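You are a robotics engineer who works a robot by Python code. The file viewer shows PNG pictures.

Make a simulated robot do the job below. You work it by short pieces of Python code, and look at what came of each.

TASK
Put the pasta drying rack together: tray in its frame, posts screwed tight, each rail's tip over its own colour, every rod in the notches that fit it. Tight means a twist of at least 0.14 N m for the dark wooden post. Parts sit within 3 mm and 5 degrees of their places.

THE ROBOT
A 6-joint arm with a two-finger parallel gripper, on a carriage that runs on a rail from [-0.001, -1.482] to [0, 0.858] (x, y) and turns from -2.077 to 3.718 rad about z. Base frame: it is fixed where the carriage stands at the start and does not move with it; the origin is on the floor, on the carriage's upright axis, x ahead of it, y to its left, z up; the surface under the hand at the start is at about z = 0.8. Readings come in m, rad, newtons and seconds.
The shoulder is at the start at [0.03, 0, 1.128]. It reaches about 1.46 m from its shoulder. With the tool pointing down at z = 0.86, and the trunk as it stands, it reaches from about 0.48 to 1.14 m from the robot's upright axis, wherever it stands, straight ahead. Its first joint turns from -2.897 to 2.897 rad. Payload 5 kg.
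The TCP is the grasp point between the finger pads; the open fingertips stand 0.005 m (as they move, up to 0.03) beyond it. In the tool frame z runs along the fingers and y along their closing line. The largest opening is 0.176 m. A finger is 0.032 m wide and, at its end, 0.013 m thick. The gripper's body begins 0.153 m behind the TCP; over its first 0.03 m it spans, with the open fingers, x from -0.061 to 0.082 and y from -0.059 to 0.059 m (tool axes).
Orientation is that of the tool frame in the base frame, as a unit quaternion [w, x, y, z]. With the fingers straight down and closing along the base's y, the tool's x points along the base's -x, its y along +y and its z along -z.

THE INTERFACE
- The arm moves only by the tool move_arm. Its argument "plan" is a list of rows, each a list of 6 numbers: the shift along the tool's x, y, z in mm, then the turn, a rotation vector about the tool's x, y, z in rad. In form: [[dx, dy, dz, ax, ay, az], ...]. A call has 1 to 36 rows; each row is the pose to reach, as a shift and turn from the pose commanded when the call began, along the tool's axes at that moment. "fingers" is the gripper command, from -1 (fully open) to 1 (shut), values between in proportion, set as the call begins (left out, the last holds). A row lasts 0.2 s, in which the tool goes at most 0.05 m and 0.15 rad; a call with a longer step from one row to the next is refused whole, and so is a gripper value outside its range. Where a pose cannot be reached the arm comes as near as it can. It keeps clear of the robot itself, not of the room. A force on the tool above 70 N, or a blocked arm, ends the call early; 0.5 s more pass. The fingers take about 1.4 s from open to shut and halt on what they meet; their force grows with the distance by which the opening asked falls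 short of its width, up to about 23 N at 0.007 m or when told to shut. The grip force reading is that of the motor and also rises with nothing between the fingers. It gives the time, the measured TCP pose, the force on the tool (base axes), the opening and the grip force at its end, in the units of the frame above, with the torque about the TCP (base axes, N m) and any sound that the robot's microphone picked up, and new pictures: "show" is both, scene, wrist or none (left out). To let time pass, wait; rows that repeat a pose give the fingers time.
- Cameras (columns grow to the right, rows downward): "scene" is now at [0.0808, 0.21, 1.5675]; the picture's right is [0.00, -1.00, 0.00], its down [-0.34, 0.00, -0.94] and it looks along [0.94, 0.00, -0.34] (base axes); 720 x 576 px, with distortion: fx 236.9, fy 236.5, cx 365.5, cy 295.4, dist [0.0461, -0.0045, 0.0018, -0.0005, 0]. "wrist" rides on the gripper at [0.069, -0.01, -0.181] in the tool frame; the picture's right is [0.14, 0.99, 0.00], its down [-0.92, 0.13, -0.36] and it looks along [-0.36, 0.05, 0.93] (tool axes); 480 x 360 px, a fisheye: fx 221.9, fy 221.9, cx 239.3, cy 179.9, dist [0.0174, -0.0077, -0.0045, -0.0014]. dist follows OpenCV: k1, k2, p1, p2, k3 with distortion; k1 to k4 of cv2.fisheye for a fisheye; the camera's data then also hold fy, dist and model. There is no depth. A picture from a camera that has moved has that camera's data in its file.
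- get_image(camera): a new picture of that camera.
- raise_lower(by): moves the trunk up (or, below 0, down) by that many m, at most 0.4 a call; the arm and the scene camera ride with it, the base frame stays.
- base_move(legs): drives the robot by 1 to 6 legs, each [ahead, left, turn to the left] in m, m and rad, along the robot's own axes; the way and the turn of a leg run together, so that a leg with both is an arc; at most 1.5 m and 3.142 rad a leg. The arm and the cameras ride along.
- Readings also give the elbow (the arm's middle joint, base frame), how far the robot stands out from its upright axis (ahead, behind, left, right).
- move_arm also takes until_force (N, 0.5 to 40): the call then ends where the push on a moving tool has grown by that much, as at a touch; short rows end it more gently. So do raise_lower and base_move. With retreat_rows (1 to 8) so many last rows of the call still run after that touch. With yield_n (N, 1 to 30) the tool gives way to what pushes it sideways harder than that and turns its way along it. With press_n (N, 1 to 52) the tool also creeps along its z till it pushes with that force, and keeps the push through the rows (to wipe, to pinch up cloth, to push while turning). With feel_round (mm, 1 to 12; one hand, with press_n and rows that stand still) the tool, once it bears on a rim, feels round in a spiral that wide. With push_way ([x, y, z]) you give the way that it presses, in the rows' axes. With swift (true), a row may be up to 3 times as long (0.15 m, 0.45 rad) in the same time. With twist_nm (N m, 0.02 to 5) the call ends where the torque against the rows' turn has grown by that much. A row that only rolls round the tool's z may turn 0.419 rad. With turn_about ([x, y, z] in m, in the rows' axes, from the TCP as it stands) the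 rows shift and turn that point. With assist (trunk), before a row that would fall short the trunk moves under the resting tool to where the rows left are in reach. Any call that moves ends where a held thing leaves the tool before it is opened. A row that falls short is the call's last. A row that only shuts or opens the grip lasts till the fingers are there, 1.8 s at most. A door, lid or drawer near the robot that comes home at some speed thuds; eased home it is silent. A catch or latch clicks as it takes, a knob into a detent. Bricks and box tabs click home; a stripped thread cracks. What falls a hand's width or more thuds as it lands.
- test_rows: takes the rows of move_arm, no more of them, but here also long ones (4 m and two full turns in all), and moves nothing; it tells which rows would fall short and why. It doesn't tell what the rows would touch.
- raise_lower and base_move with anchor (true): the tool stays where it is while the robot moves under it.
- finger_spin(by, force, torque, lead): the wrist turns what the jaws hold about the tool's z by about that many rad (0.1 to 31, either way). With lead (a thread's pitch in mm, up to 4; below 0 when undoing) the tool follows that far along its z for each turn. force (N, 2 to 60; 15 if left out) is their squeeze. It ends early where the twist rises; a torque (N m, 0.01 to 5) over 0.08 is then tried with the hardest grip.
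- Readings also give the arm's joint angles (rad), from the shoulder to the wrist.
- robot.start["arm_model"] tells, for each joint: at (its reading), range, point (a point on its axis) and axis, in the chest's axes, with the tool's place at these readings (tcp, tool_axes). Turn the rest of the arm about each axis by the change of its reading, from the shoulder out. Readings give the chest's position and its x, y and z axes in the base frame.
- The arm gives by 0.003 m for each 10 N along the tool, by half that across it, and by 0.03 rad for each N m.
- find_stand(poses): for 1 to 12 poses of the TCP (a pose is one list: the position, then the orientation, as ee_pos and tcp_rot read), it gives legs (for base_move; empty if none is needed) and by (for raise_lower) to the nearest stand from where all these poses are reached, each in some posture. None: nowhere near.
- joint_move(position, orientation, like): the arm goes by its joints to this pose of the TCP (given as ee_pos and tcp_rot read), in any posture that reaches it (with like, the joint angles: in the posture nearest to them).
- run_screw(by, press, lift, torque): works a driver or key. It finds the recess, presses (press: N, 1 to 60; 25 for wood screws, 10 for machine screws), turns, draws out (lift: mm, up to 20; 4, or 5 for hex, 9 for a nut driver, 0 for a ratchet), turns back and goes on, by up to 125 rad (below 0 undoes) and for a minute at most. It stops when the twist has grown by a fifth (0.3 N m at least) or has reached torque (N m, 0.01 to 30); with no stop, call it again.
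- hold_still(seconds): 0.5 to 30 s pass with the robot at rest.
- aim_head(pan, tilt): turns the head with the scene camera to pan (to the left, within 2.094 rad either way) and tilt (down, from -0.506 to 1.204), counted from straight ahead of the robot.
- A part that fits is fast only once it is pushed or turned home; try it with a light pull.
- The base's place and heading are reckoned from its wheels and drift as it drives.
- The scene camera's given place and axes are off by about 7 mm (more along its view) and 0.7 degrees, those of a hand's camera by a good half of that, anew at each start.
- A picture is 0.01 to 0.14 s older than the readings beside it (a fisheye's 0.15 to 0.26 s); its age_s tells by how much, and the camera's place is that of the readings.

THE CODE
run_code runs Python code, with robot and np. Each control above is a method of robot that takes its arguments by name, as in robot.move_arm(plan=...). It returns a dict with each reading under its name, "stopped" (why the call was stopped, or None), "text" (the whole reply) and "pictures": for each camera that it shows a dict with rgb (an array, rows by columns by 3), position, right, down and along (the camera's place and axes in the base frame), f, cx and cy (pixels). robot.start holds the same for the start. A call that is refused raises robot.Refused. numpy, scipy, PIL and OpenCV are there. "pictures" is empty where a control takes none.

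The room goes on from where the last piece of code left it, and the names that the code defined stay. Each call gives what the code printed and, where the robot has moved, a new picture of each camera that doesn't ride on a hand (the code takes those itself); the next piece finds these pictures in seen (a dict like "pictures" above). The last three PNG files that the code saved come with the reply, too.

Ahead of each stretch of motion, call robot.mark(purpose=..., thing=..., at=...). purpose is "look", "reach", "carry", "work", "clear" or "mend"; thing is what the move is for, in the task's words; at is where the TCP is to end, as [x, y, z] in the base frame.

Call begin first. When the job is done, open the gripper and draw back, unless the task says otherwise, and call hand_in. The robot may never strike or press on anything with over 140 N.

Request:
begin()

```text
The code runs in /workdir/runs/start0.
time: 0.0
ee_pos: [0.4604, 0.5021, 1.1901]
tcp_rot: [0.001, 0.0, 1.0, 0.0]
force: [-0.8, 0.4, -0.2]
ft_torque: [0.02, -0.01, 0.03]
gripper_width: 0.1761
gripper_force: 0.1
joint angles: [-0.862, 0.307, 0.0, 1.824, 0.0, 1.011, 0.862]
elbow: [0.1834, 0.1843, 1.7326]
trunk travel left (down, up): [-0.095, 0.255]
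robot x, y, heading: [-0.0016, 0.0017, 0.004]
stands out: [0.529, 0.247, 1.088, 1.712]
chest position: [-0.0003, 0.0005, 1.1284]
chest axes: [[1.0, 0.0, 0.0], [0.0, 1.0, 0.0], [0.0, 0.0, 1.0]]
head pan, tilt: [0.0, 0.351]
at 0 s; pictures: scene
```

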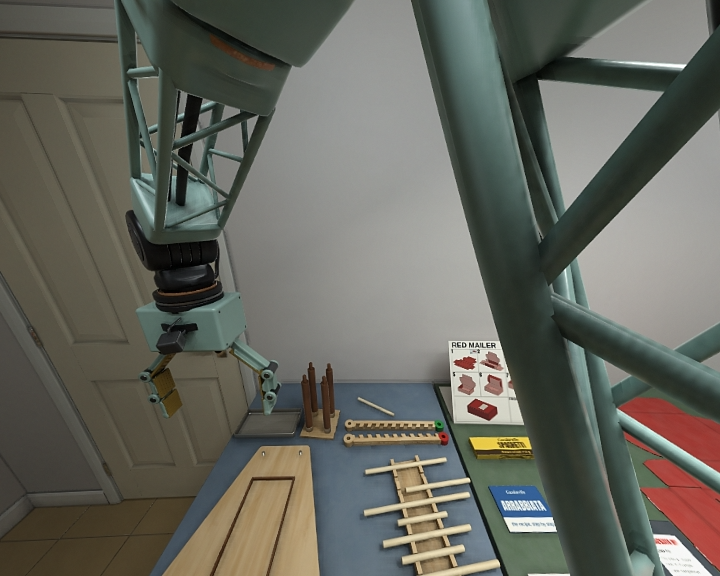

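```python
import json
s=robot.start
for k,v in s.items():
    if k!='pictures': print(k, v)
print(s['pictures'].keys())
for k,p in s['pictures'].items():
    print(k,{a:(b if a!='rgb' else b.shape) for a,b in p.items()})
w=robot.get_image(camera='wrist')
print({a:(b if a!='rgb' else b.shape) for a,b in w.items() if a!='pictures'})
```

```text
stopped None
text time: 0.0
ee_pos: [0.4604, 0.5021, 1.1901]
tcp_rot: [0.001, 0.0, 1.0, 0.0]
force: [-0.8, 0.4, -0.2]
ft_torque: [0.02, -0.01, 0.03]
gripper_width: 0.1761
gripper_force: 0.1
joint angles: [-0.862, 0.307, 0.0, 1.824, 0.0, 1.011, 0.862]
elbow: [0.1834, 0.1843, 1.7326]
trunk travel left (down, up): [-0.095, 0.255]
robot x, y, heading: [-0.0016, 0.0017, 0.004]
stands out: [0.529, 0.247, 1.088, 1.712]
chest position: [-0.0003, 0.0005, 1.1284]
chest axes: [[1.0, 0.0, 0.0], [0.0, 1.0, 0.0], [0.0, 0.0, 1.0]]
head pan, tilt: [0.0, 0.351]
time 0.0
ee_pos [0.4604, 0.5021, 1.1901]
tcp_rot [0.001, 0.0, 1.0, 0.0]
force [-0.8, 0.4, -0.2]
ft_torque [0.02, -0.01, 0.03]
gripper_width 0.1761
gripper_force 0.1
joint angles [-0.862, 0.307, 0.0, 1.824, 0.0, 1.011, 0.862]
elbow [0.1834, 0.1843, 1.7326]
trunk travel left (down, up) [-0.095, 0.255]
robot x, y, heading [-0.0016, 0.0017, 0.004]
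stands out [0.529, 0.247, 1.088, 1.712]
chest position [-0.0003, 0.0005, 1.1284]
chest axes [[1.0, 0.0, 0.0], [0.0, 1.0, 0.0], [0.0, 0.0, 1.0]]
head pan, tilt [0.0, 0.351]
arm_model {'at': [-0.86289, 0.30648, 0.0, 1.82369, 0.0, 1.01124, 0.86272], 'range': [[-2.86234, 2.86234], [-1.46608, 2.05949], [0.0, 0.0], [0.03491, 2.56563], [-2.86234, 2.86234], [-2.00713, 2.00713], [-3.00197, 3.00197]], 'point': [[0.03, 0.0, -0.178], [0.03, 0.0, 0.0], [0.0682, 0.0447, 0.1858], [0.1853, 0.1815, 0.6058], [0.2838, 0.2966, 0.564], [0.4601, 0.5025, 0.3943], [0.4601, 0.5025, 0.3243]], 'axis': [[0.0, 0.0, -1.0], [-0.7597, 0.6503, 0.0], [0.0, 0.0, 0.0], [-0.7597, 0.6503, 0.0], [0.5511, 0.6439, -0.5307], [-0.7597, 0.6503, 0.0], [0.0001, 0.0001, -1.0]], 'slides': [False, False, False, False, False, False, False], 'tcp': [0.4602, 0.5025, 0.0613], 'tool_axes': [[-1.0, -0.0002, -0.0001], [-0.0002, 1.0, 0.0001], [0.0001, 0.0001, -1.0]]}
dict_keys(['scene', 'wrist'])
scene {'position': array([0.0808, 0.21  , 1.5675]), 'right': array([ 0., -1.,  0.]), 'down': array([-0.3429,  0.    , -0.9394]), 'along': array([ 0.9394,  0.    , -0.3429]), 'f': 236.9, 'cx': 365.5, 'cy': 295.4, 'fy': 236.5, 'dist': array([ 0.0461, -0.0045,  0.0018, -0.0005,  0.    ]), 'model': 'radial', 'age_s': 0.025, 'rgb': (576, 720, 3)}
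wrist {'position': array([0.3908, 0.4912, 1.3704]), 'right': array([-1.387e-01,  9.904e-01,  3.000e-04]), 'down': array([0.9235, 0.1292, 0.3611]), 'along': array([ 0.3576,  0.0503, -0.9326]), 'f': 221.9, 'cx': 239.3, 'cy': 179.9, 'fy': 221.9, 'dist': array([ 0.0174, -0.0077, -0.0045, -0.0014]), 'model': 'fisheye', 'age_s': 0.199, 'rgb': (360, 480, 3)}
{'stopped': None, 'text': 'taken', 'taken': ''}
at 0 s; pictures: none, as the robot has not moved
```

```python
from PIL import Image
import cv2, os
print(os.getcwd())
def save(p,name,scale=1,crop=None):
    im=p['rgb'] if isinstance(p,dict) else p
    if crop: im=im[crop[1]:crop[3],crop[0]:crop[2]]
    if scale!=1: im=cv2.resize(np.ascontiguousarray(im),None,fx=scale,fy=scale,interpolation=cv2.INTER_CUBIC)
    Image.fromarray(im).save(name)
print(w.keys(), w['pictures'].keys())
save(w['pictures']['wrist'],'w.png',2)
save(s['pictures']['scene'],'s.png',3,(200,330,560,576))
```

```text
/workdir/runs/start0
dict_keys(['stopped', 'text', 'taken', 'pictures']) dict_keys(['wrist'])
at 0 s; pictures: w.png, s.png
```

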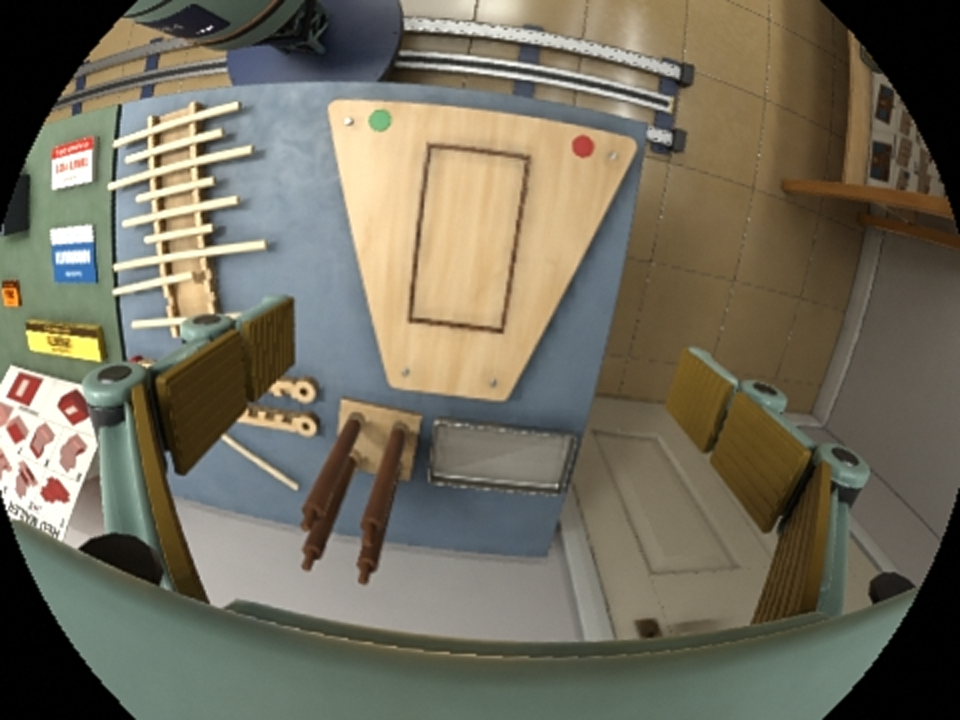

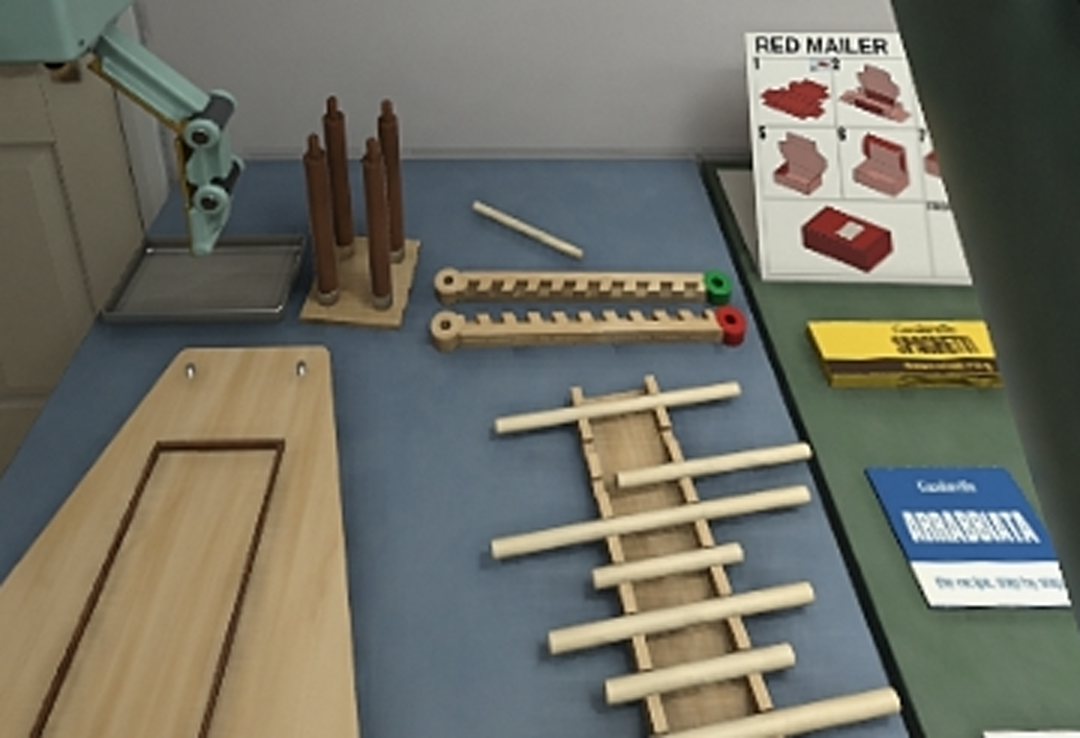

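```python
src = r'''
import numpy as np, cv2, pickle
from PIL import Image
from scipy.spatial.transform import Rotation as Rot
def save(p,name,scale=1,crop=None):
    im=p['rgb'] if isinstance(p,dict) else p
    if crop: im=im[crop[1]:crop[3],crop[0]:crop[2]]
    if scale!=1: im=cv2.resize(np.ascontiguousarray(im),None,fx=scale,fy=scale,interpolation=cv2.INTER_CUBIC)
    Image.fromarray(im).save(name)
def camR(p): return np.array([p['right'],p['down'],p['along']],float)
def proj(p,P):
    P=np.asarray(P,float); sh=P.shape[:-1]; P=P.reshape(-1,3)
    c=(P-np.array(p['position']))@camR(p).T
    d=p['dist']
    if p['model']=='fisheye':
        r=np.hypot(c[:,0],c[:,1]); th=np.arctan2(r,c[:,2])
        td=th*(1+d[0]*th**2+d[1]*th**4+d[2]*th**6+d[3]*th**8)
        k=td/np.maximum(r,1e-12); x=c[:,0]*k; y=c[:,1]*k
        bad=th>1.5
    else:
        a=c[:,0]/c[:,2]; b=c[:,1]/c[:,2]; r2=a*a+b*b
        k=1+d[0]*r2+d[1]*r2**2+d[4]*r2**3
        x=a*k+2*d[2]*a*b+d[3]*(r2+2*a*a); y=b*k+d[2]*(r2+2*b*b)+2*d[3]*a*b
        bad=(c[:,2]<=0)|(r2>6)
    uv=np.stack([p['f']*x+p['cx'],p['fy']*y+p['cy']],-1); uv[bad]=-1e4
    return uv.reshape(sh+(2,))
def ray(p,uv):
    uv=np.asarray(uv,float); sh=uv.shape[:-1]; uv=uv.reshape(-1,2)
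    x=(uv[:,0]-p['cx'])/p['f']; y=(uv[:,1]-p['cy'])/p['fy']; d=p['dist']
    if p['model']=='fisheye':
        td=np.hypot(x,y); th=td.copy()
        for i in range(30): th=td/(1+d[0]*th**2+d[1]*th**4+d[2]*th**6+d[3]*th**8)
        k=np.sin(th)/np.maximum(td,1e-12); c=np.stack([x*k,y*k,np.cos(th)],-1)
    else:
        a=x.copy(); b=y.copy()
        for i in range(40):
            r2=a*a+b*b; k=1+d[0]*r2+d[1]*r2**2+d[4]*r2**3
            a=(x-2*d[2]*a*b-d[3]*(r2+2*a*a))/k; b=(y-d[2]*(r2+2*b*b)-2*d[3]*a*b)/k
        c=np.stack([a,b,np.ones_like(a)],-1); c/=np.linalg.norm(c,axis=1)[:,None]
    return (c@camR(p)).reshape(sh+(3,))
def onz(p,uv,z):
    r=ray(p,uv); o=np.array(p['position']); t=(z-o[2])/r[...,2]
    return o+r*t[...,None]
def tri(obs):
    A=np.zeros((3,3)); b=np.zeros(3)
    for p,uv in obs:
        r=ray(p,uv); M=np.eye(3)-np.outer(r,r); A+=M; b+=M@np.array(p['position'])
    X=np.linalg.solve(A,b)
    return X,[np.round(proj(p,X)-uv,2) for p,uv in obs]
def ortho(p,z,xr,yr,res=0.001,grid=0.05,name=None,marks=None):
    # top-down view: up = +x, left = +y
    xs=np.arange(xr[1],xr[0],-res); ys=np.arange(yr[1],yr[0],-res)
    X,Y=np.meshgrid(xs,ys,indexing='ij'); P=np.stack([X,Y,np.full_like(X,z)],-1)
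    uv=proj(p,P).astype(np.float32)
    im=cv2.remap(p['rgb'],uv[...,0],uv[...,1],cv2.INTER_CUBIC)
    if grid:
        for x in np.arange(np.ceil(xr[0]/grid)*grid,xr[1],grid):
            r=int(round((xr[1]-x)/res)); cv2.line(im,(0,r),(8,r),(255,255,0),1); cv2.putText(im,'%.3f'%x,(9,r+4),0,0.4,(255,255,0),1)
            for y in np.arange(np.ceil(yr[0]/grid)*grid,yr[1],grid):
                c=int(round((yr[1]-y)/res)); cv2.drawMarker(im,(c,r),(255,0,255),cv2.MARKER_CROSS,5,1)
        for y in np.arange(np.ceil(yr[0]/grid)*grid,yr[1],grid):
            c=int(round((yr[1]-y)/res)); cv2.line(im,(c,0),(c,8),(255,255,0),1); cv2.putText(im,'%.3f'%y,(c-18,20),0,0.4,(255,255,0),1)
    if marks is not None:
        for m in marks:
            cv2.drawMarker(im,(int(round((yr[1]-m[1])/res)),int(round((xr[1]-m[0])/res))),(0,255,255),cv2.MARKER_TILTED_CROSS,9,1)
    if name: Image.fromarray(im).save(name)
    return im
def q2R(q): return Rot.from_quat([q[1],q[2],q[3],q[0]]).as_matrix()
def R2q(R):
    q=Rot.from_matrix(R).as_quat(); return [q[3],q[0],q[1],q[2]]
'''
open('lib.py','w').write(src); exec(src)
S0=s['pictures']['scene']; W0=w['pictures']['wrist']
robot.mark(purpose='look',thing='the rack parts on the table',at=s['ee_pos'])
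r=robot.aim_head(pan=0.0,tilt=1.0)
print(r['text'])
S1=r['pictures']['scene']
print({a:b for a,b in S1.items() if a!='rgb'})
ortho(W0,0.8,(0.2,1.0),(-0.2,0.8),name='ow.png')
ortho(S1,0.8,(0.2,1.0),(-0.2,0.8),name='os.png')
```

```text
time: 1.0
ee_pos: [0.4604, 0.5021, 1.1901]
tcp_rot: [0.001, 0.0, 1.0, 0.0]
force: [0.1, -0.3, -0.4]
ft_torque: [-0.03, -0.02, 0.0]
gripper_width: 0.1761
gripper_force: 0.1
joint angles: [-0.862, 0.307, 0.0, 1.824, 0.0, 1.011, 0.862]
elbow: [0.1834, 0.1843, 1.7326]
trunk travel left (down, up): [-0.095, 0.255]
robot x, y, heading: [-0.0016, 0.0017, 0.004]
stands out: [0.529, 0.247, 1.088, 1.712]
chest position: [-0.0003, 0.0005, 1.1284]
chest axes: [[1.0, 0.0, 0.0], [0.0, 1.0, 0.0], [0.0, 0.0, 1.0]]
head pan, tilt: [0.0, 0.351]
cut short: leg 1
{'position': array([0.0808, 0.21  , 1.5675]), 'right': array([ 0., -1.,  0.]), 'down': array([-0.3429,  0.    , -0.9394]), 'along': array([ 0.9394,  0.    , -0.3429]), 'f': 236.9, 'cx': 365.5, 'cy': 295.4, 'fy': 236.5, 'dist': array([ 0.0461, -0.0045,  0.0018, -0.0005,  0.    ]), 'model': 'radial', 'age_s': 0.021}
at 1 s; pictures: scene, ow.png, os.png
```

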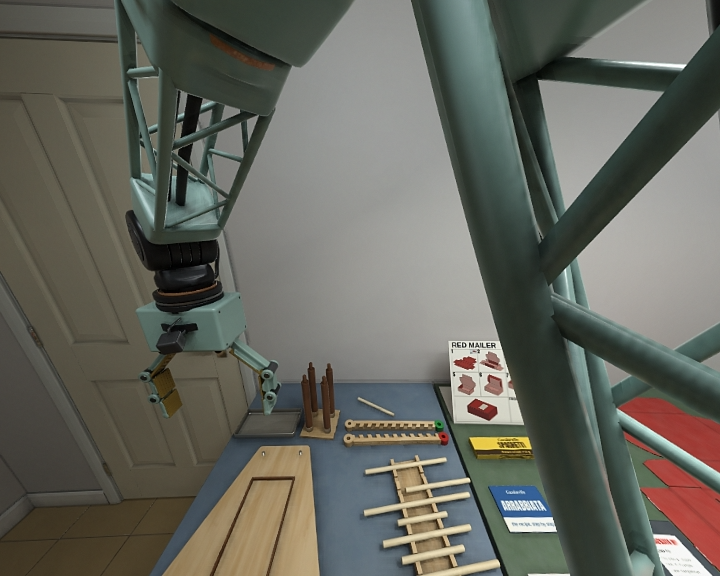

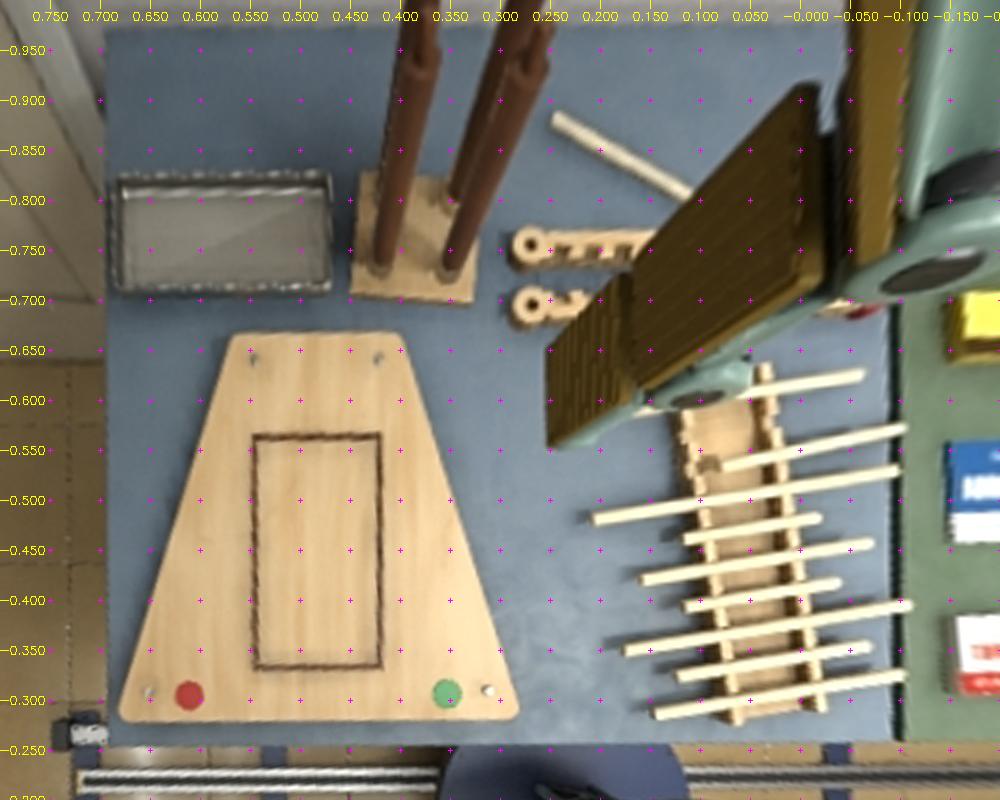

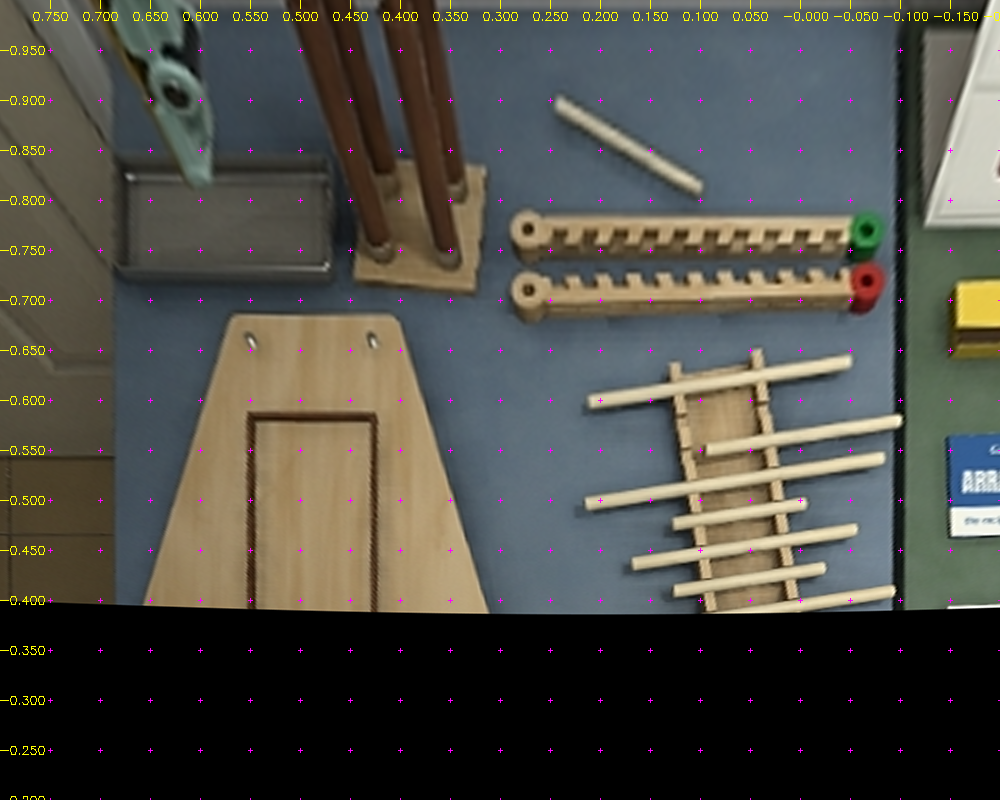

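```python
src2=r'''
def zoom(p,crop,scale,name=None,marks=None,step=10):
    im=p['rgb'][crop[1]:crop[3],crop[0]:crop[2]]
    im=cv2.resize(np.ascontiguousarray(im),None,fx=scale,fy=scale,interpolation=cv2.INTER_CUBIC)
    f=lambda u,v:(int(round((u-crop[0]+0.5)*scale-0.5)),int(round((v-crop[1]+0.5)*scale-0.5)))
    for u in range(-(-crop[0]//step)*step,crop[2],step):
        x,_=f(u,0); cv2.line(im,(x,0),(x,6),(255,255,0),1); cv2.putText(im,str(u),(x-12,18),0,0.38,(255,255,0),1)
    for v in range(-(-crop[1]//step)*step,crop[3],step):
        _,y=f(0,v); cv2.line(im,(0,y),(6,y),(255,255,0),1); cv2.putText(im,str(v),(8,y+4),0,0.38,(255,255,0),1)
    if marks is not None:
        for m in marks: cv2.drawMarker(im,f(*m),(0,255,255),cv2.MARKER_CROSS,7,1)
    if name: Image.fromarray(im).save(name)
    return im
'''
open('lib.py','a').write(src2); exec(src2)
zoom(S0,(225,350,365,470),8,'a.png')
zoom(W0,(140,170,300,300),7,'b.png')
zoom(S0,(335,390,465,460),9,'c.png')
```

```text
at 1 s; pictures: a.png, b.png, c.png
```

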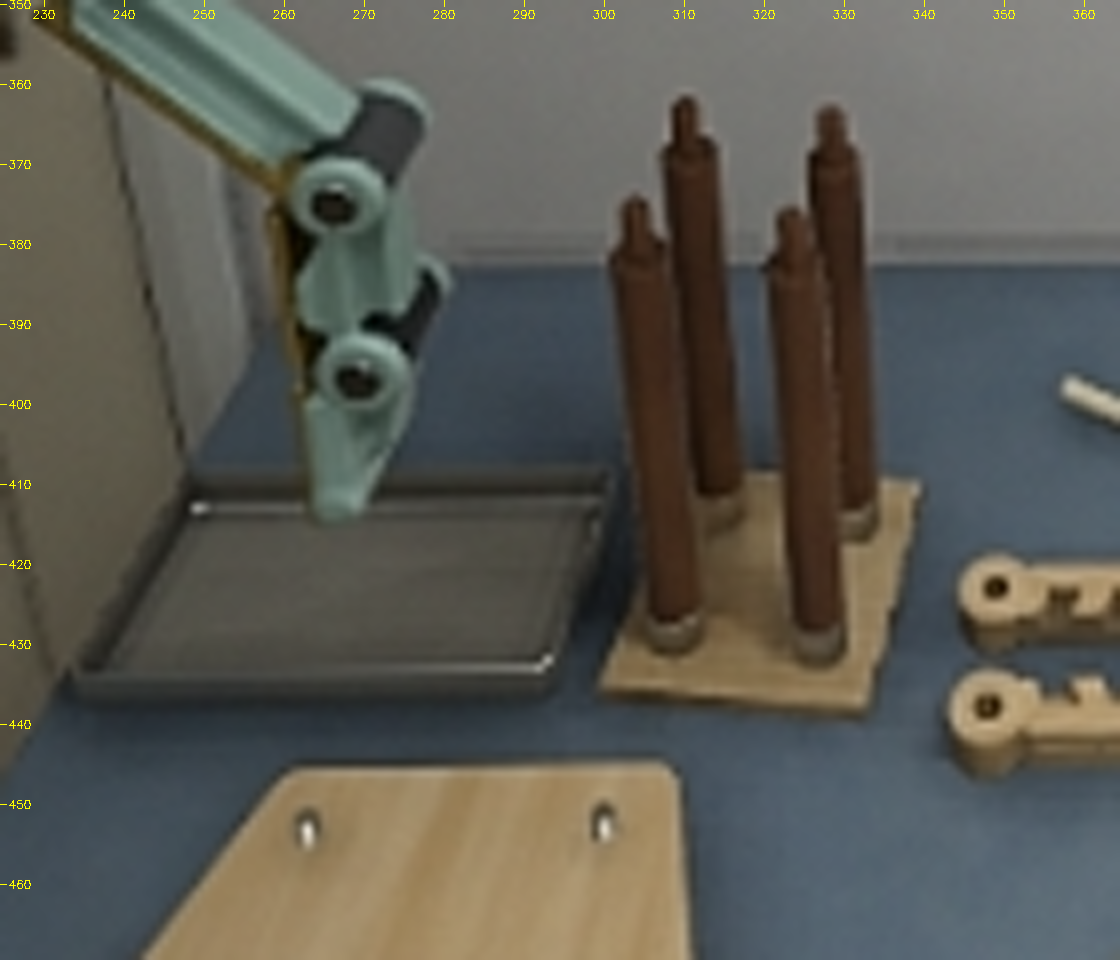

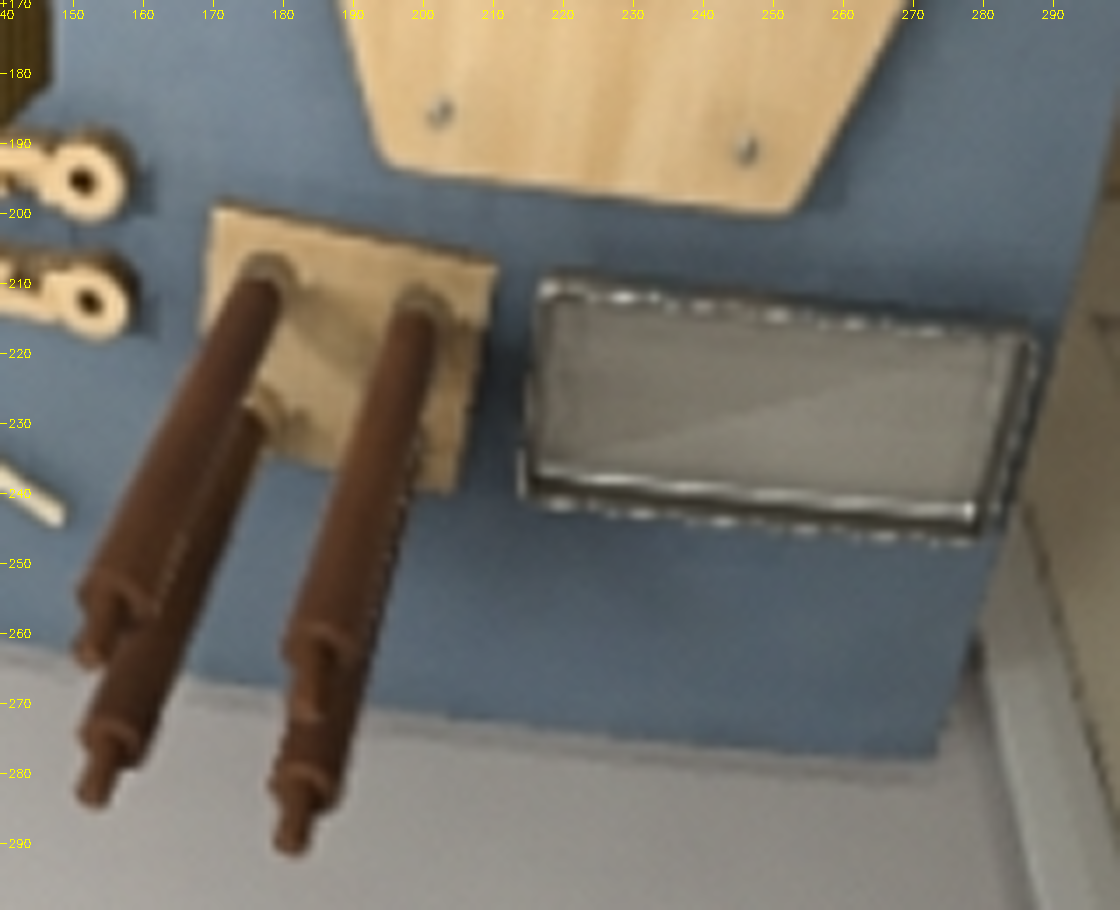

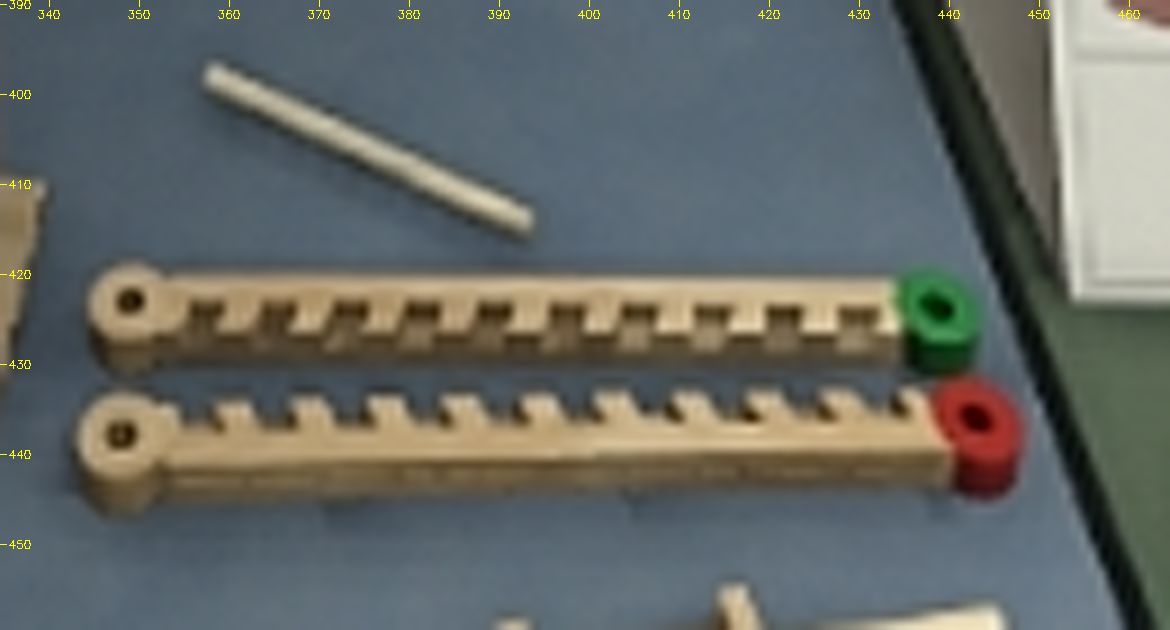

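```python
np.set_printoptions(precision=4,suppress=True,linewidth=150)
pts={'A':((304,375),(183.5,270.5)),'B':((323.5,376.3),(152.3,263.3)),'C':((310,362.3),(181.3,290)),'D':((328.3,363.5),(153,283)),
'studL':((263,452),(246.3,191.3)),'studR':((300,451.5),(202.5,185.8)),'gh':((349,423),(152.3,212.5)),'rh':((348,437.8),(151.3,195.3)),
'holderNL':((299.5,435),(210.5,207.5)),'holderNR':((333,437.5),(170,199)),'trayFR':((301,407.5),(214,241)),'trayFL':((247,408),(280,247)),'trayNR':((294,433.5),(217,210)),'trayNL':((232.5,433.5),(288,217.5)),
'tablecornerFL':((256.5,383),(273,277.5)),'rodend':((357.5,398),(148.5,243.5))}
for k,(a,b) in pts.items(): print(k,*tri([(S0,a),(W0,b)]))
def qdown(yaw):
    R=Rot.from_euler('z',yaw).as_matrix()@np.diag([-1.,1,-1]); return R2q(R)
for P in [[0.76,0.577,0.83],[0.45,0.484,0.83],[0.31,0.31,1.0],[0.31,0.31,0.83],[0.3,0.04,0.83],[0.45,0.04,0.83],[0.8,0.35,1.25]]:
    print(P,robot.find_stand(poses=[P+qdown(0)])['text'])
```

```text
A [0.7472 0.4192 1.0326] [array([-0.34,  1.3 ]), array([-0.61,  1.78])]
B [0.7373 0.351  1.0362] [array([-0.16,  0.94]), array([-0.4 ,  1.27])]
C [0.8148 0.4135 1.034 ] [array([-0.2,  1.3]), array([-0.44,  1.8 ])]
D [0.8068 0.3453 1.0348] [array([-0.12,  1.14]), array([-0.39,  1.55])]
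studL [0.6318 0.5391 0.8336] [array([-1.88,  1.99]), array([-1.78,  1.74])]
studR [0.6337 0.4223 0.8301] [array([-1.28,  1.96]), array([-1.4 ,  1.71])]
gh [0.7504 0.2725 0.8157] [array([-0.49,  1.57]), array([-0.8 ,  1.49])]
rh [0.6908 0.272  0.817 ] [array([-0.55,  1.55]), array([-0.83,  1.39])]
holderNL [0.7112 0.4473 0.805 ] [array([-1.27,  2.05]), array([-1.42,  1.9 ])]
holderNR [0.7006 0.3261 0.8057] [array([-0.78,  1.8 ]), array([-1.04,  1.62])]
trayFR [0.8231 0.4692 0.8152] [array([-0.8 ,  1.67]), array([-0.97,  1.74])]
trayFL [0.8042 0.671  0.8361] [array([-1.62,  1.74]), array([-1.52,  1.81])]
trayNR [0.7143 0.4671 0.8089] [array([-1.29,  1.99]), array([-1.41,  1.86])]
trayNL [0.6928 0.6665 0.8415] [array([-2.27,  1.77]), array([-2.01,  1.66])]
tablecornerFL [0.9036 0.6701 0.8703] [array([-0.58,  1.15]), array([-0.56,  1.31])]
rodend [0.8896 0.245  0.7992] [array([-0.21,  1.24]), array([-0.48,  1.28])]
[0.76, 0.577, 0.83] legs: [[0.0, 0.0745, 0.0]]
by: 0.0
[0.45, 0.484, 0.83] legs: []
by: 0.0
[0.31, 0.31, 1.0] legs: [[0.0, 0.0, 0.262]]
by: 0.0
[0.31, 0.31, 0.83] legs: [[0.0, -0.0755, 0.0]]
by: 0.0
[0.3, 0.04, 0.83] legs: [[-0.0001, -0.3005, 0.0]]
by: 0.1
[0.45, 0.04, 0.83] legs: []
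by: 0.2
[0.8, 0.35, 1.25] legs: []
by: 0.2
at 1 s; pictures: scene
```

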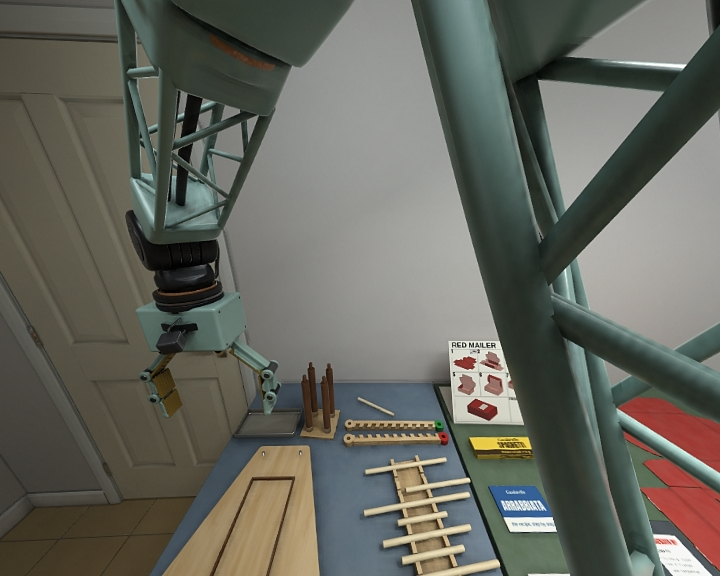

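```python
src3=r'''
def Rdown(yaw): return Rot.from_euler('z',yaw).as_matrix()@np.diag([-1.,1,-1])
def qdown(yaw): return R2q(Rdown(yaw))
def row_to(p0,R0,p,R):
    d=R0.T@(np.array(p)-np.array(p0))*1000
    a=Rot.from_matrix(R0.T@R).as_rotvec()
    return [float(x) for x in d]+[float(x) for x in a]
'''
open('lib.py','a').write(src3); exec(src3)
p0=np.array(s['ee_pos']); R0=q2R(s['tcp_rot'])
for P,yaw in [([0.76,0.577,0.83],np.pi/2),([0.76,0.577,0.83],-np.pi/2),([0.45,0.484,0.83],0),([0.31,0.31,1.0],0),([0.31,0.31,1.1],0),([0.31,0.65,1.0],0),([0.645,0.55,1.0],0),([0.8,0.35,1.1],0),([0.45,0.04,0.83],0),([0.6,0.04,0.83],0)]:
    t=robot.test_rows(plan=[row_to(p0,R0,P,Rdown(yaw))])
    print(P,yaw,t['text'])
```

```text
[0.76, 0.577, 0.83] 1.5707963267948966 every row is in reach
[0.76, 0.577, 0.83] -1.5707963267948966 every row is in reach
[0.45, 0.484, 0.83] 0 every row is in reach
[0.31, 0.31, 1.0] 0 would fall short: row 1 (row 1: the arm would meet the robot's body; short by 0.303 m and 0.0 rad; the last pose is in reach with the trunk moved by 0.05 m; with assist the robot looks for a place from which the rows are in reach)
[0.31, 0.31, 1.1] 0 would fall short: row 1 (row 1: the arm would meet the robot's body; short by 0.257 m and 0.0 rad; the last pose is in reach with the trunk moved by -0.05 m; with assist the robot looks for a place from which the rows are in reach)
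[0.31, 0.65, 1.0] 0 would fall short: row 1 (row 1: the arm would meet the robot's body; short by 0.087 m and 0.0 rad; the last pose is in reach with the trunk moved by 0.05 m; with assist the robot looks for a place from which the rows are in reach)
[0.645, 0.55, 1.0] 0 every row is in reach
[0.8, 0.35, 1.1] 0 every row is in reach
[0.45, 0.04, 0.83] 0 would fall short: row 1 (row 1: joint 3 at its end (1 is at the shoulder); short by 0.071 m and 0.0 rad; the last pose is in reach with the trunk moved by 0.2 m; with assist the robot looks for a place from which the rows are in reach)
[0.6, 0.04, 0.83] 0 every row is in reach
at 1 s; pictures: scene
```

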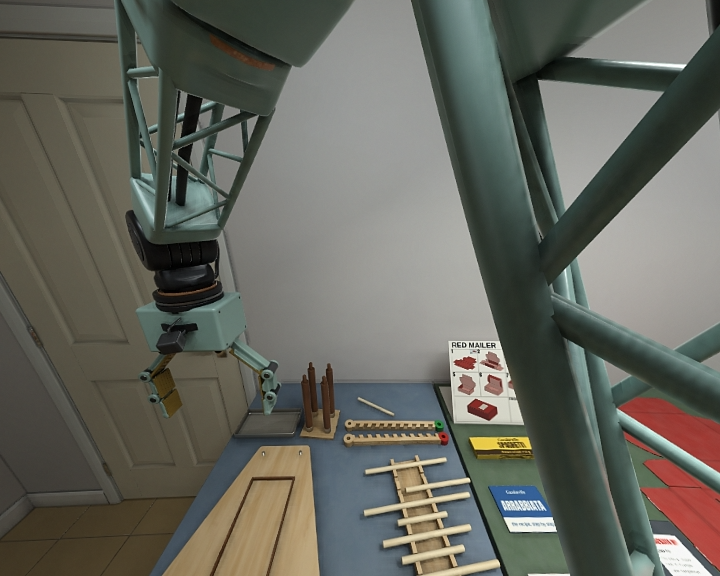

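```python
src4=r'''
import time
class St: pass
def plan_rows(p0,R0,wps,blend=0.04,vmax=0.046,acc=0.016,dec=0.012):
    # wps: list of (pos,R); rounded corners, eased speed
    K=1/3.0
    V=[np.r_[p0,0,0,0]]; prev=R0; a=np.zeros(3)
    for p,R in wps:
        a=a+Rot.from_matrix(R@prev.T).as_rotvec(); prev=R
        V.append(np.r_[p,a*K])
    Rs=[R0]+[R for p,R in wps]
    V=np.array(V); n=len(V)
    m=lambda d:np.maximum(np.linalg.norm(d[...,:3],axis=-1),np.linalg.norm(d[...,3:],axis=-1))
    L=m(np.diff(V,axis=0))
    bl=list(blend) if hasattr(blend,'__len__') else [blend]*(n-2)
    W=np.eye(n); pts=[W[0]]
    for i in range(1,n-1):
        b1=min(bl[i-1],L[i-1]*(0.5 if i>1 else 0.9)); b2=min(bl[i-1],L[i]*(0.5 if i<n-2 else 0.9))
        A=W[i]+(W[i-1]-W[i])*b1/max(L[i-1],1e-9); B=W[i]+(W[i+1]-W[i])*b2/max(L[i],1e-9)
        for t in np.linspace(0,1,25): pts.append((1-t)**2*A+2*t*(1-t)*W[i]+t*t*B)
    pts.append(W[-1]); pts=np.array(pts); X=pts@V
    sarc=np.r_[0,np.cumsum(m(np.diff(X,axis=0)))]; T=sarc[-1]
    for N in range(1,200):
        k=np.arange(N); v=np.minimum(np.minimum((k+0.7)*acc,(N-k-0.5)*dec),vmax)
        if v.sum()>=T: break
    ss=np.cumsum(v)*T/v.sum()
    out=[]
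    for sv in ss:
        wgt=np.array([np.interp(sv,sarc,pts[:,j]) for j in range(n)]); x=wgt@V
        # orientation: slerp along the waypoint index
        u=float(wgt@np.arange(n)); i=min(int(u),n-2); 
        Ri=Rot.from_rotvec(x[3:]/K-V[i,3:]/K).as_matrix()@Rs[i]
        out.append((x[:3],Ri))
    out[-1]=(np.array(wps[-1][0],float),wps[-1][1])
    return out
def rows_of(p0,R0,poses):
    return [row_to(p0,R0,p,R) for p,R in poses]
def grip_cmd(wd): return float(np.clip(1-2*wd/0.176,-1,1))
def brief(r):
    R=q2R(r['tcp_rot']); yaw=np.arctan2(-R[0,1],R[1,1])
    print('t',r['time'],'pos',r['ee_pos'],'yaw %.4f'%yaw,'zaxis',np.round(R[:,2],4),'F',r['force'],'T',r['ft_torque'],'w',r['gripper_width'],'gf',r['gripper_force'],'stopped',r['stopped'])
    known=('time:','ee_pos','tcp_rot','force:','ft_torque','gripper_','joint angles','elbow','trunk travel','robot x','stands out','chest ','head pan')
    for l in r['text'].split('\n'):
        if not l.startswith(known): print('   >',l)
def go(wps,width=None,fingers=None,hold=0,test=True,blend=0.04,vmax=0.046,acc=0.016,dec=0.012,quiet=False,**kw):
    wps=[(np.array(p,float),(Rdown(R) if np.isscalar(R) else R)) for p,R in wps]
    poses=plan_rows(C.p,C.R,wps,blend,vmax,acc,dec)
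    poses+= [poses[-1]]*hold
    rows=rows_of(C.p,C.R,poses)
    assert len(rows)<=36,len(rows)
    if test:
        t=robot.test_rows(plan=rows)['text']
        if 'every row' not in t: raise RuntimeError(t)
    if width is not None: fingers=grip_cmd(width)
    if fingers is not None: kw['fingers']=fingers
    r=robot.move_arm(plan=rows,**kw); C.r=r
    if r['stopped'] or 'press_n' in kw or 'yield_n' in kw: sync(r)
    else: C.p,C.R=poses[-1]
    if not quiet: print(len(rows),'rows',end=' '); brief(r)
    return r
def sync(r):
    C.p=np.array(r['ee_pos'],float); C.R=q2R(r['tcp_rot']); C.r=r
def snap(name,cam='wrist'):
    time.sleep(0.35)
    p=dict(robot.get_image(camera=cam)['pictures'][cam])
    p['tcp']=np.array(C.r['ee_pos']); p['tR']=q2R(C.r['tcp_rot']); p['w']=C.r['gripper_width']; p['cam']=cam; p['stand']=C.stand
    PICS[name]=p; pickle.dump(PICS,open('pics.pkl','wb'))
    return p
'''
open('lib.py','a').write(src4); exec(src4)
C=St(); C.stand=0; C.r=s; C.p=np.array(s['ee_pos']); C.R=Rdown(0)
PICS={}
W0=dict(W0); W0.update(tcp=C.p.copy(),tR=q2R(s['tcp_rot']),w=0.1761,cam='wrist',stand=0); PICS['W0']=W0
S0=dict(S0); S0.update(cam='scene',stand=0); PICS['S0']=S0
print(W0['tR'].T@(W0['position']-W0['tcp']), camR(W0)@W0['tR'])
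zoom(W0,(320,160,440,290),7,'a.png'); zoom(W0,(60,135,160,245),8,'b.png')
ortho(W0,0.815,(0.26,0.69),(0.26,0.70),res=0.0004,name='c.png');
```

```text
[ 0.0692 -0.0109 -0.1804] [[ 0.1387  0.9904 -0.0006]
 [-0.9242  0.1292 -0.3593]
 [-0.3557  0.0503  0.9333]]
at 1 s; pictures: a.png, b.png, c.png
```

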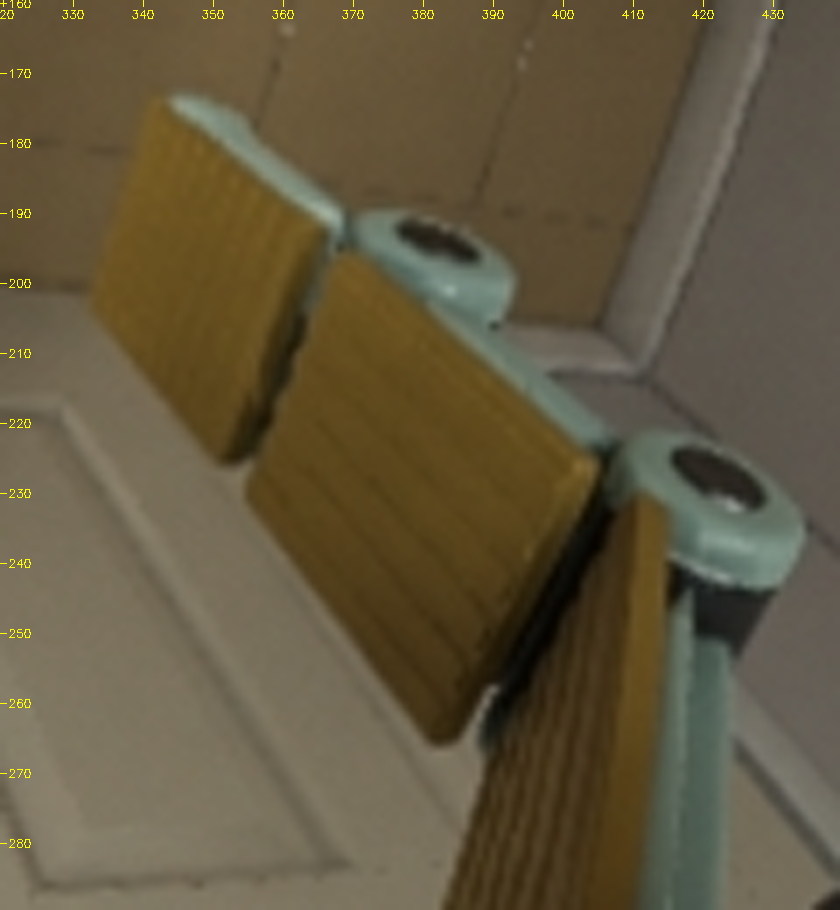

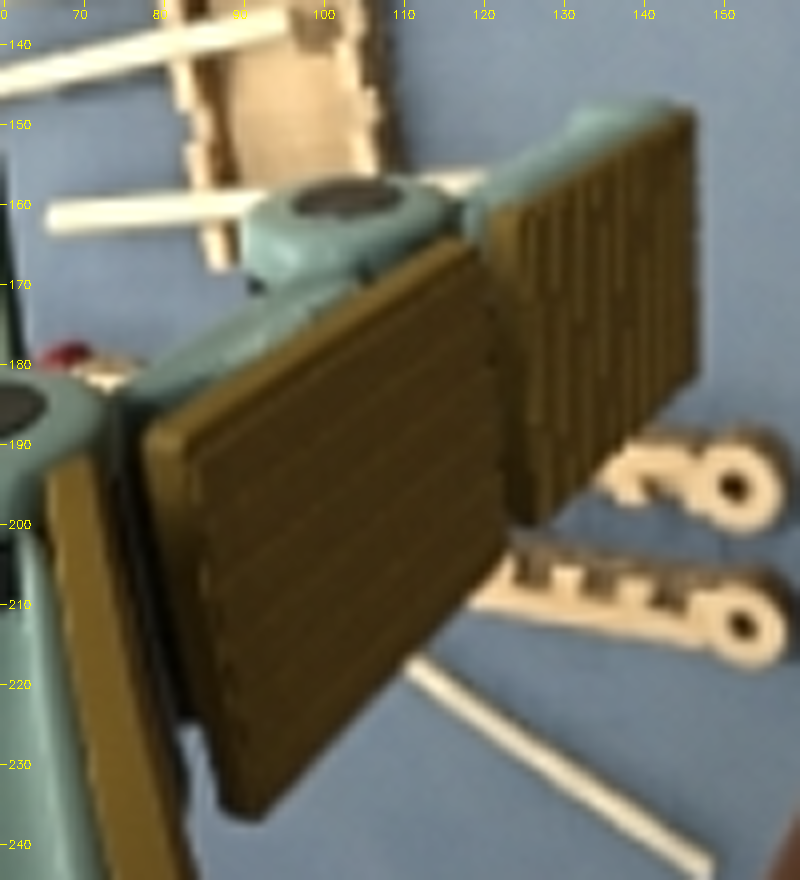

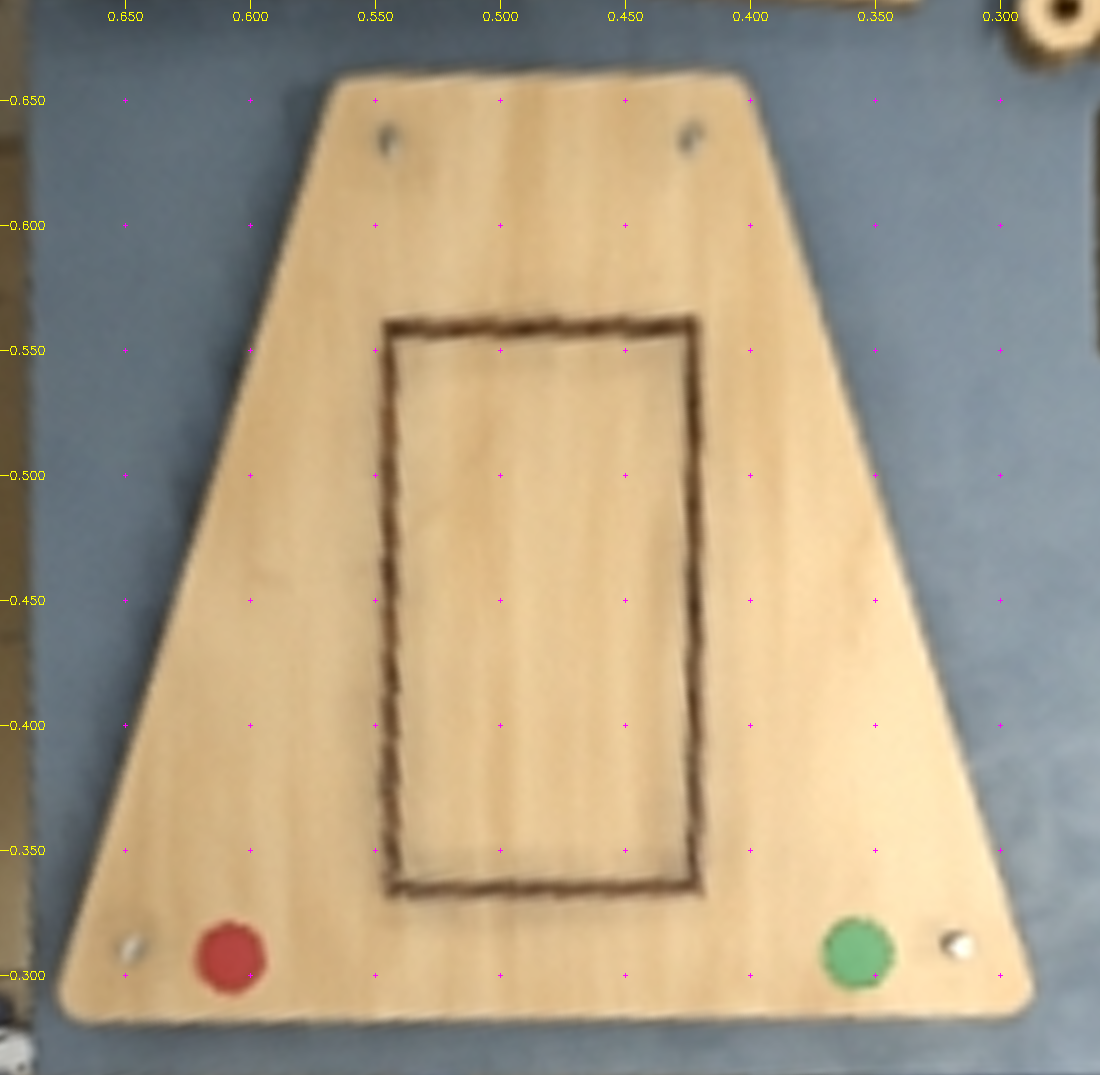

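```python
def intool(p,uv,y):
    o=p['tR'].T@(p['position']-p['tcp']); d=p['tR'].T@ray(p,uv); return o+d*(y-o[1])/d[1]
for uv,y in [((341,173.3),.088),((332,203.5),.088),((146.5,148),-.088),((146.8,181.5),-.088),((364,192),.088),((351,226),.088),((402,225),.088),((382,266.5),.088),((124,161),-.088),((127,200),-.088),((83,190),-.088),((91,237.5),-.088)]:
    print(uv,intool(W0,uv,y))
robot.mark(purpose='reach',thing='tray',at=[0.76,0.577,0.83])
r=go([([0.62,0.555,1.10],-0.85)],width=0.145)
W1=snap('W1'); save(W1,'a.png',2)
```

```text
(341, 173.3) [ 0.0214  0.088  -0.0052]
(332, 203.5) [-0.0088  0.088  -0.0056]
(146.5, 148) [ 0.0175 -0.088   0.0048]
(146.8, 181.5) [-0.0155 -0.088   0.0055]
(364, 192) [ 0.0219  0.088  -0.0477]
(351, 226) [-0.0076  0.088  -0.0473]
(402, 225) [ 0.0227  0.088  -0.0957]
(382, 266.5) [-0.0069  0.088  -0.0966]
(124, 161) [ 0.0183 -0.088  -0.039 ]
(127, 200) [-0.0141 -0.088  -0.0377]
(83, 190) [ 0.0174 -0.088  -0.0898]
(91, 237.5) [-0.0133 -0.088  -0.0909]
10 rows t 3.5 pos [0.6183, 0.5565, 1.0996] yaw -0.8513 zaxis [-0.0043 -0.0046 -1.    ] F [-0.4, -0.2, -0.1] T [-0.01, -0.05, 0.0] w 0.1449 gf 0.1 stopped None
   > joints allow a turn about the tool's z of: [1.396, -4.538]
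at 3 s; pictures: scene, a.png
```

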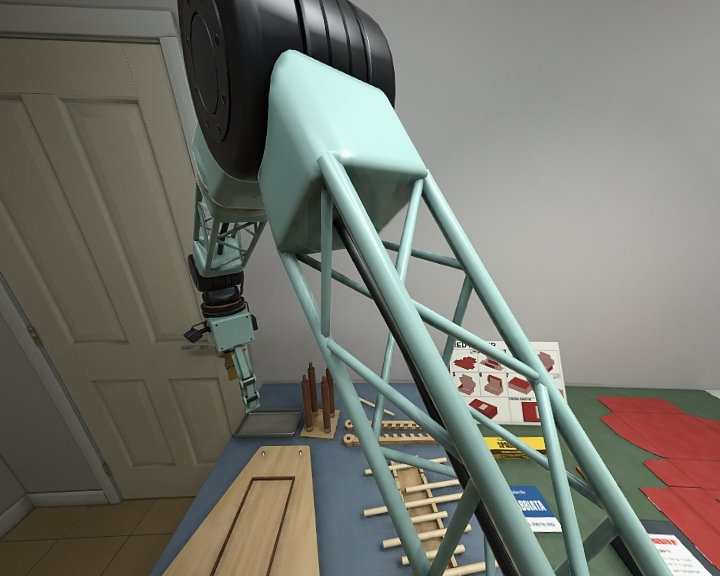

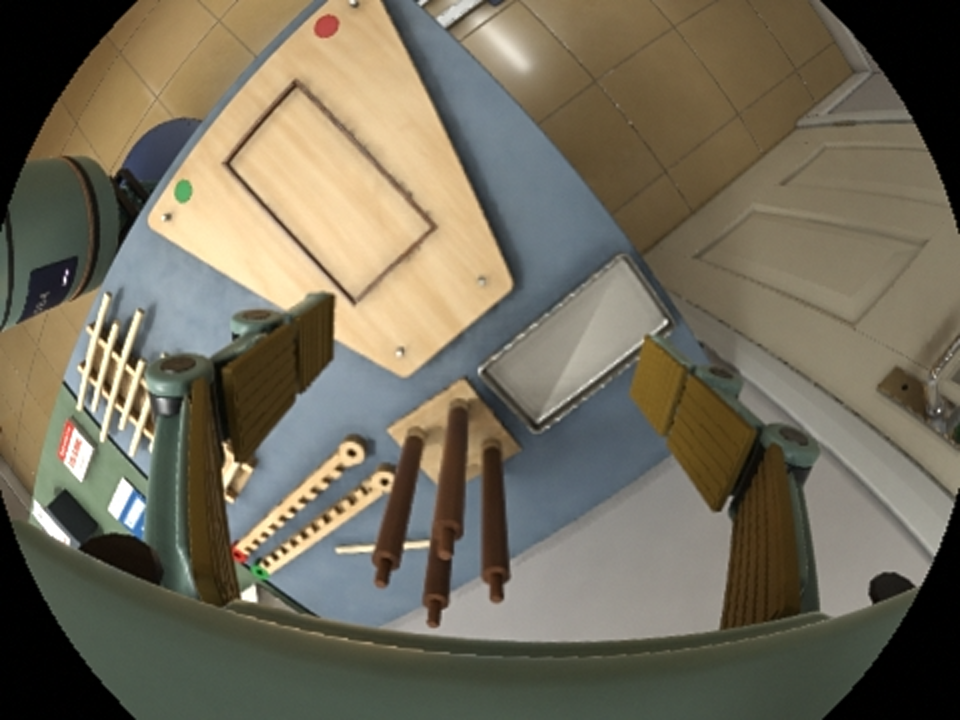

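```python
r=go([([0.755,0.577,1.0],-np.pi/2),([0.76,0.575,0.90],-np.pi/2)],blend=0.08)
W2=snap('W2'); save(W2,'a.png',2)
ortho(W2,0.815,(0.58,0.90),(0.38,0.74),res=0.0004,name='b.png');
```

```text
10 rows t 5.9 pos [0.7592, 0.5763, 0.898] yaw -1.5736 zaxis [-0.0014  0.0014 -1.    ] F [-0.3, 0.4, -0.6] T [-0.03, 0.01, -0.02] w 0.1449 gf 0.1 stopped None
   > joints allow a turn about the tool's z of: [0.698, -5.236]
at 6 s; pictures: scene, a.png, b.png
```

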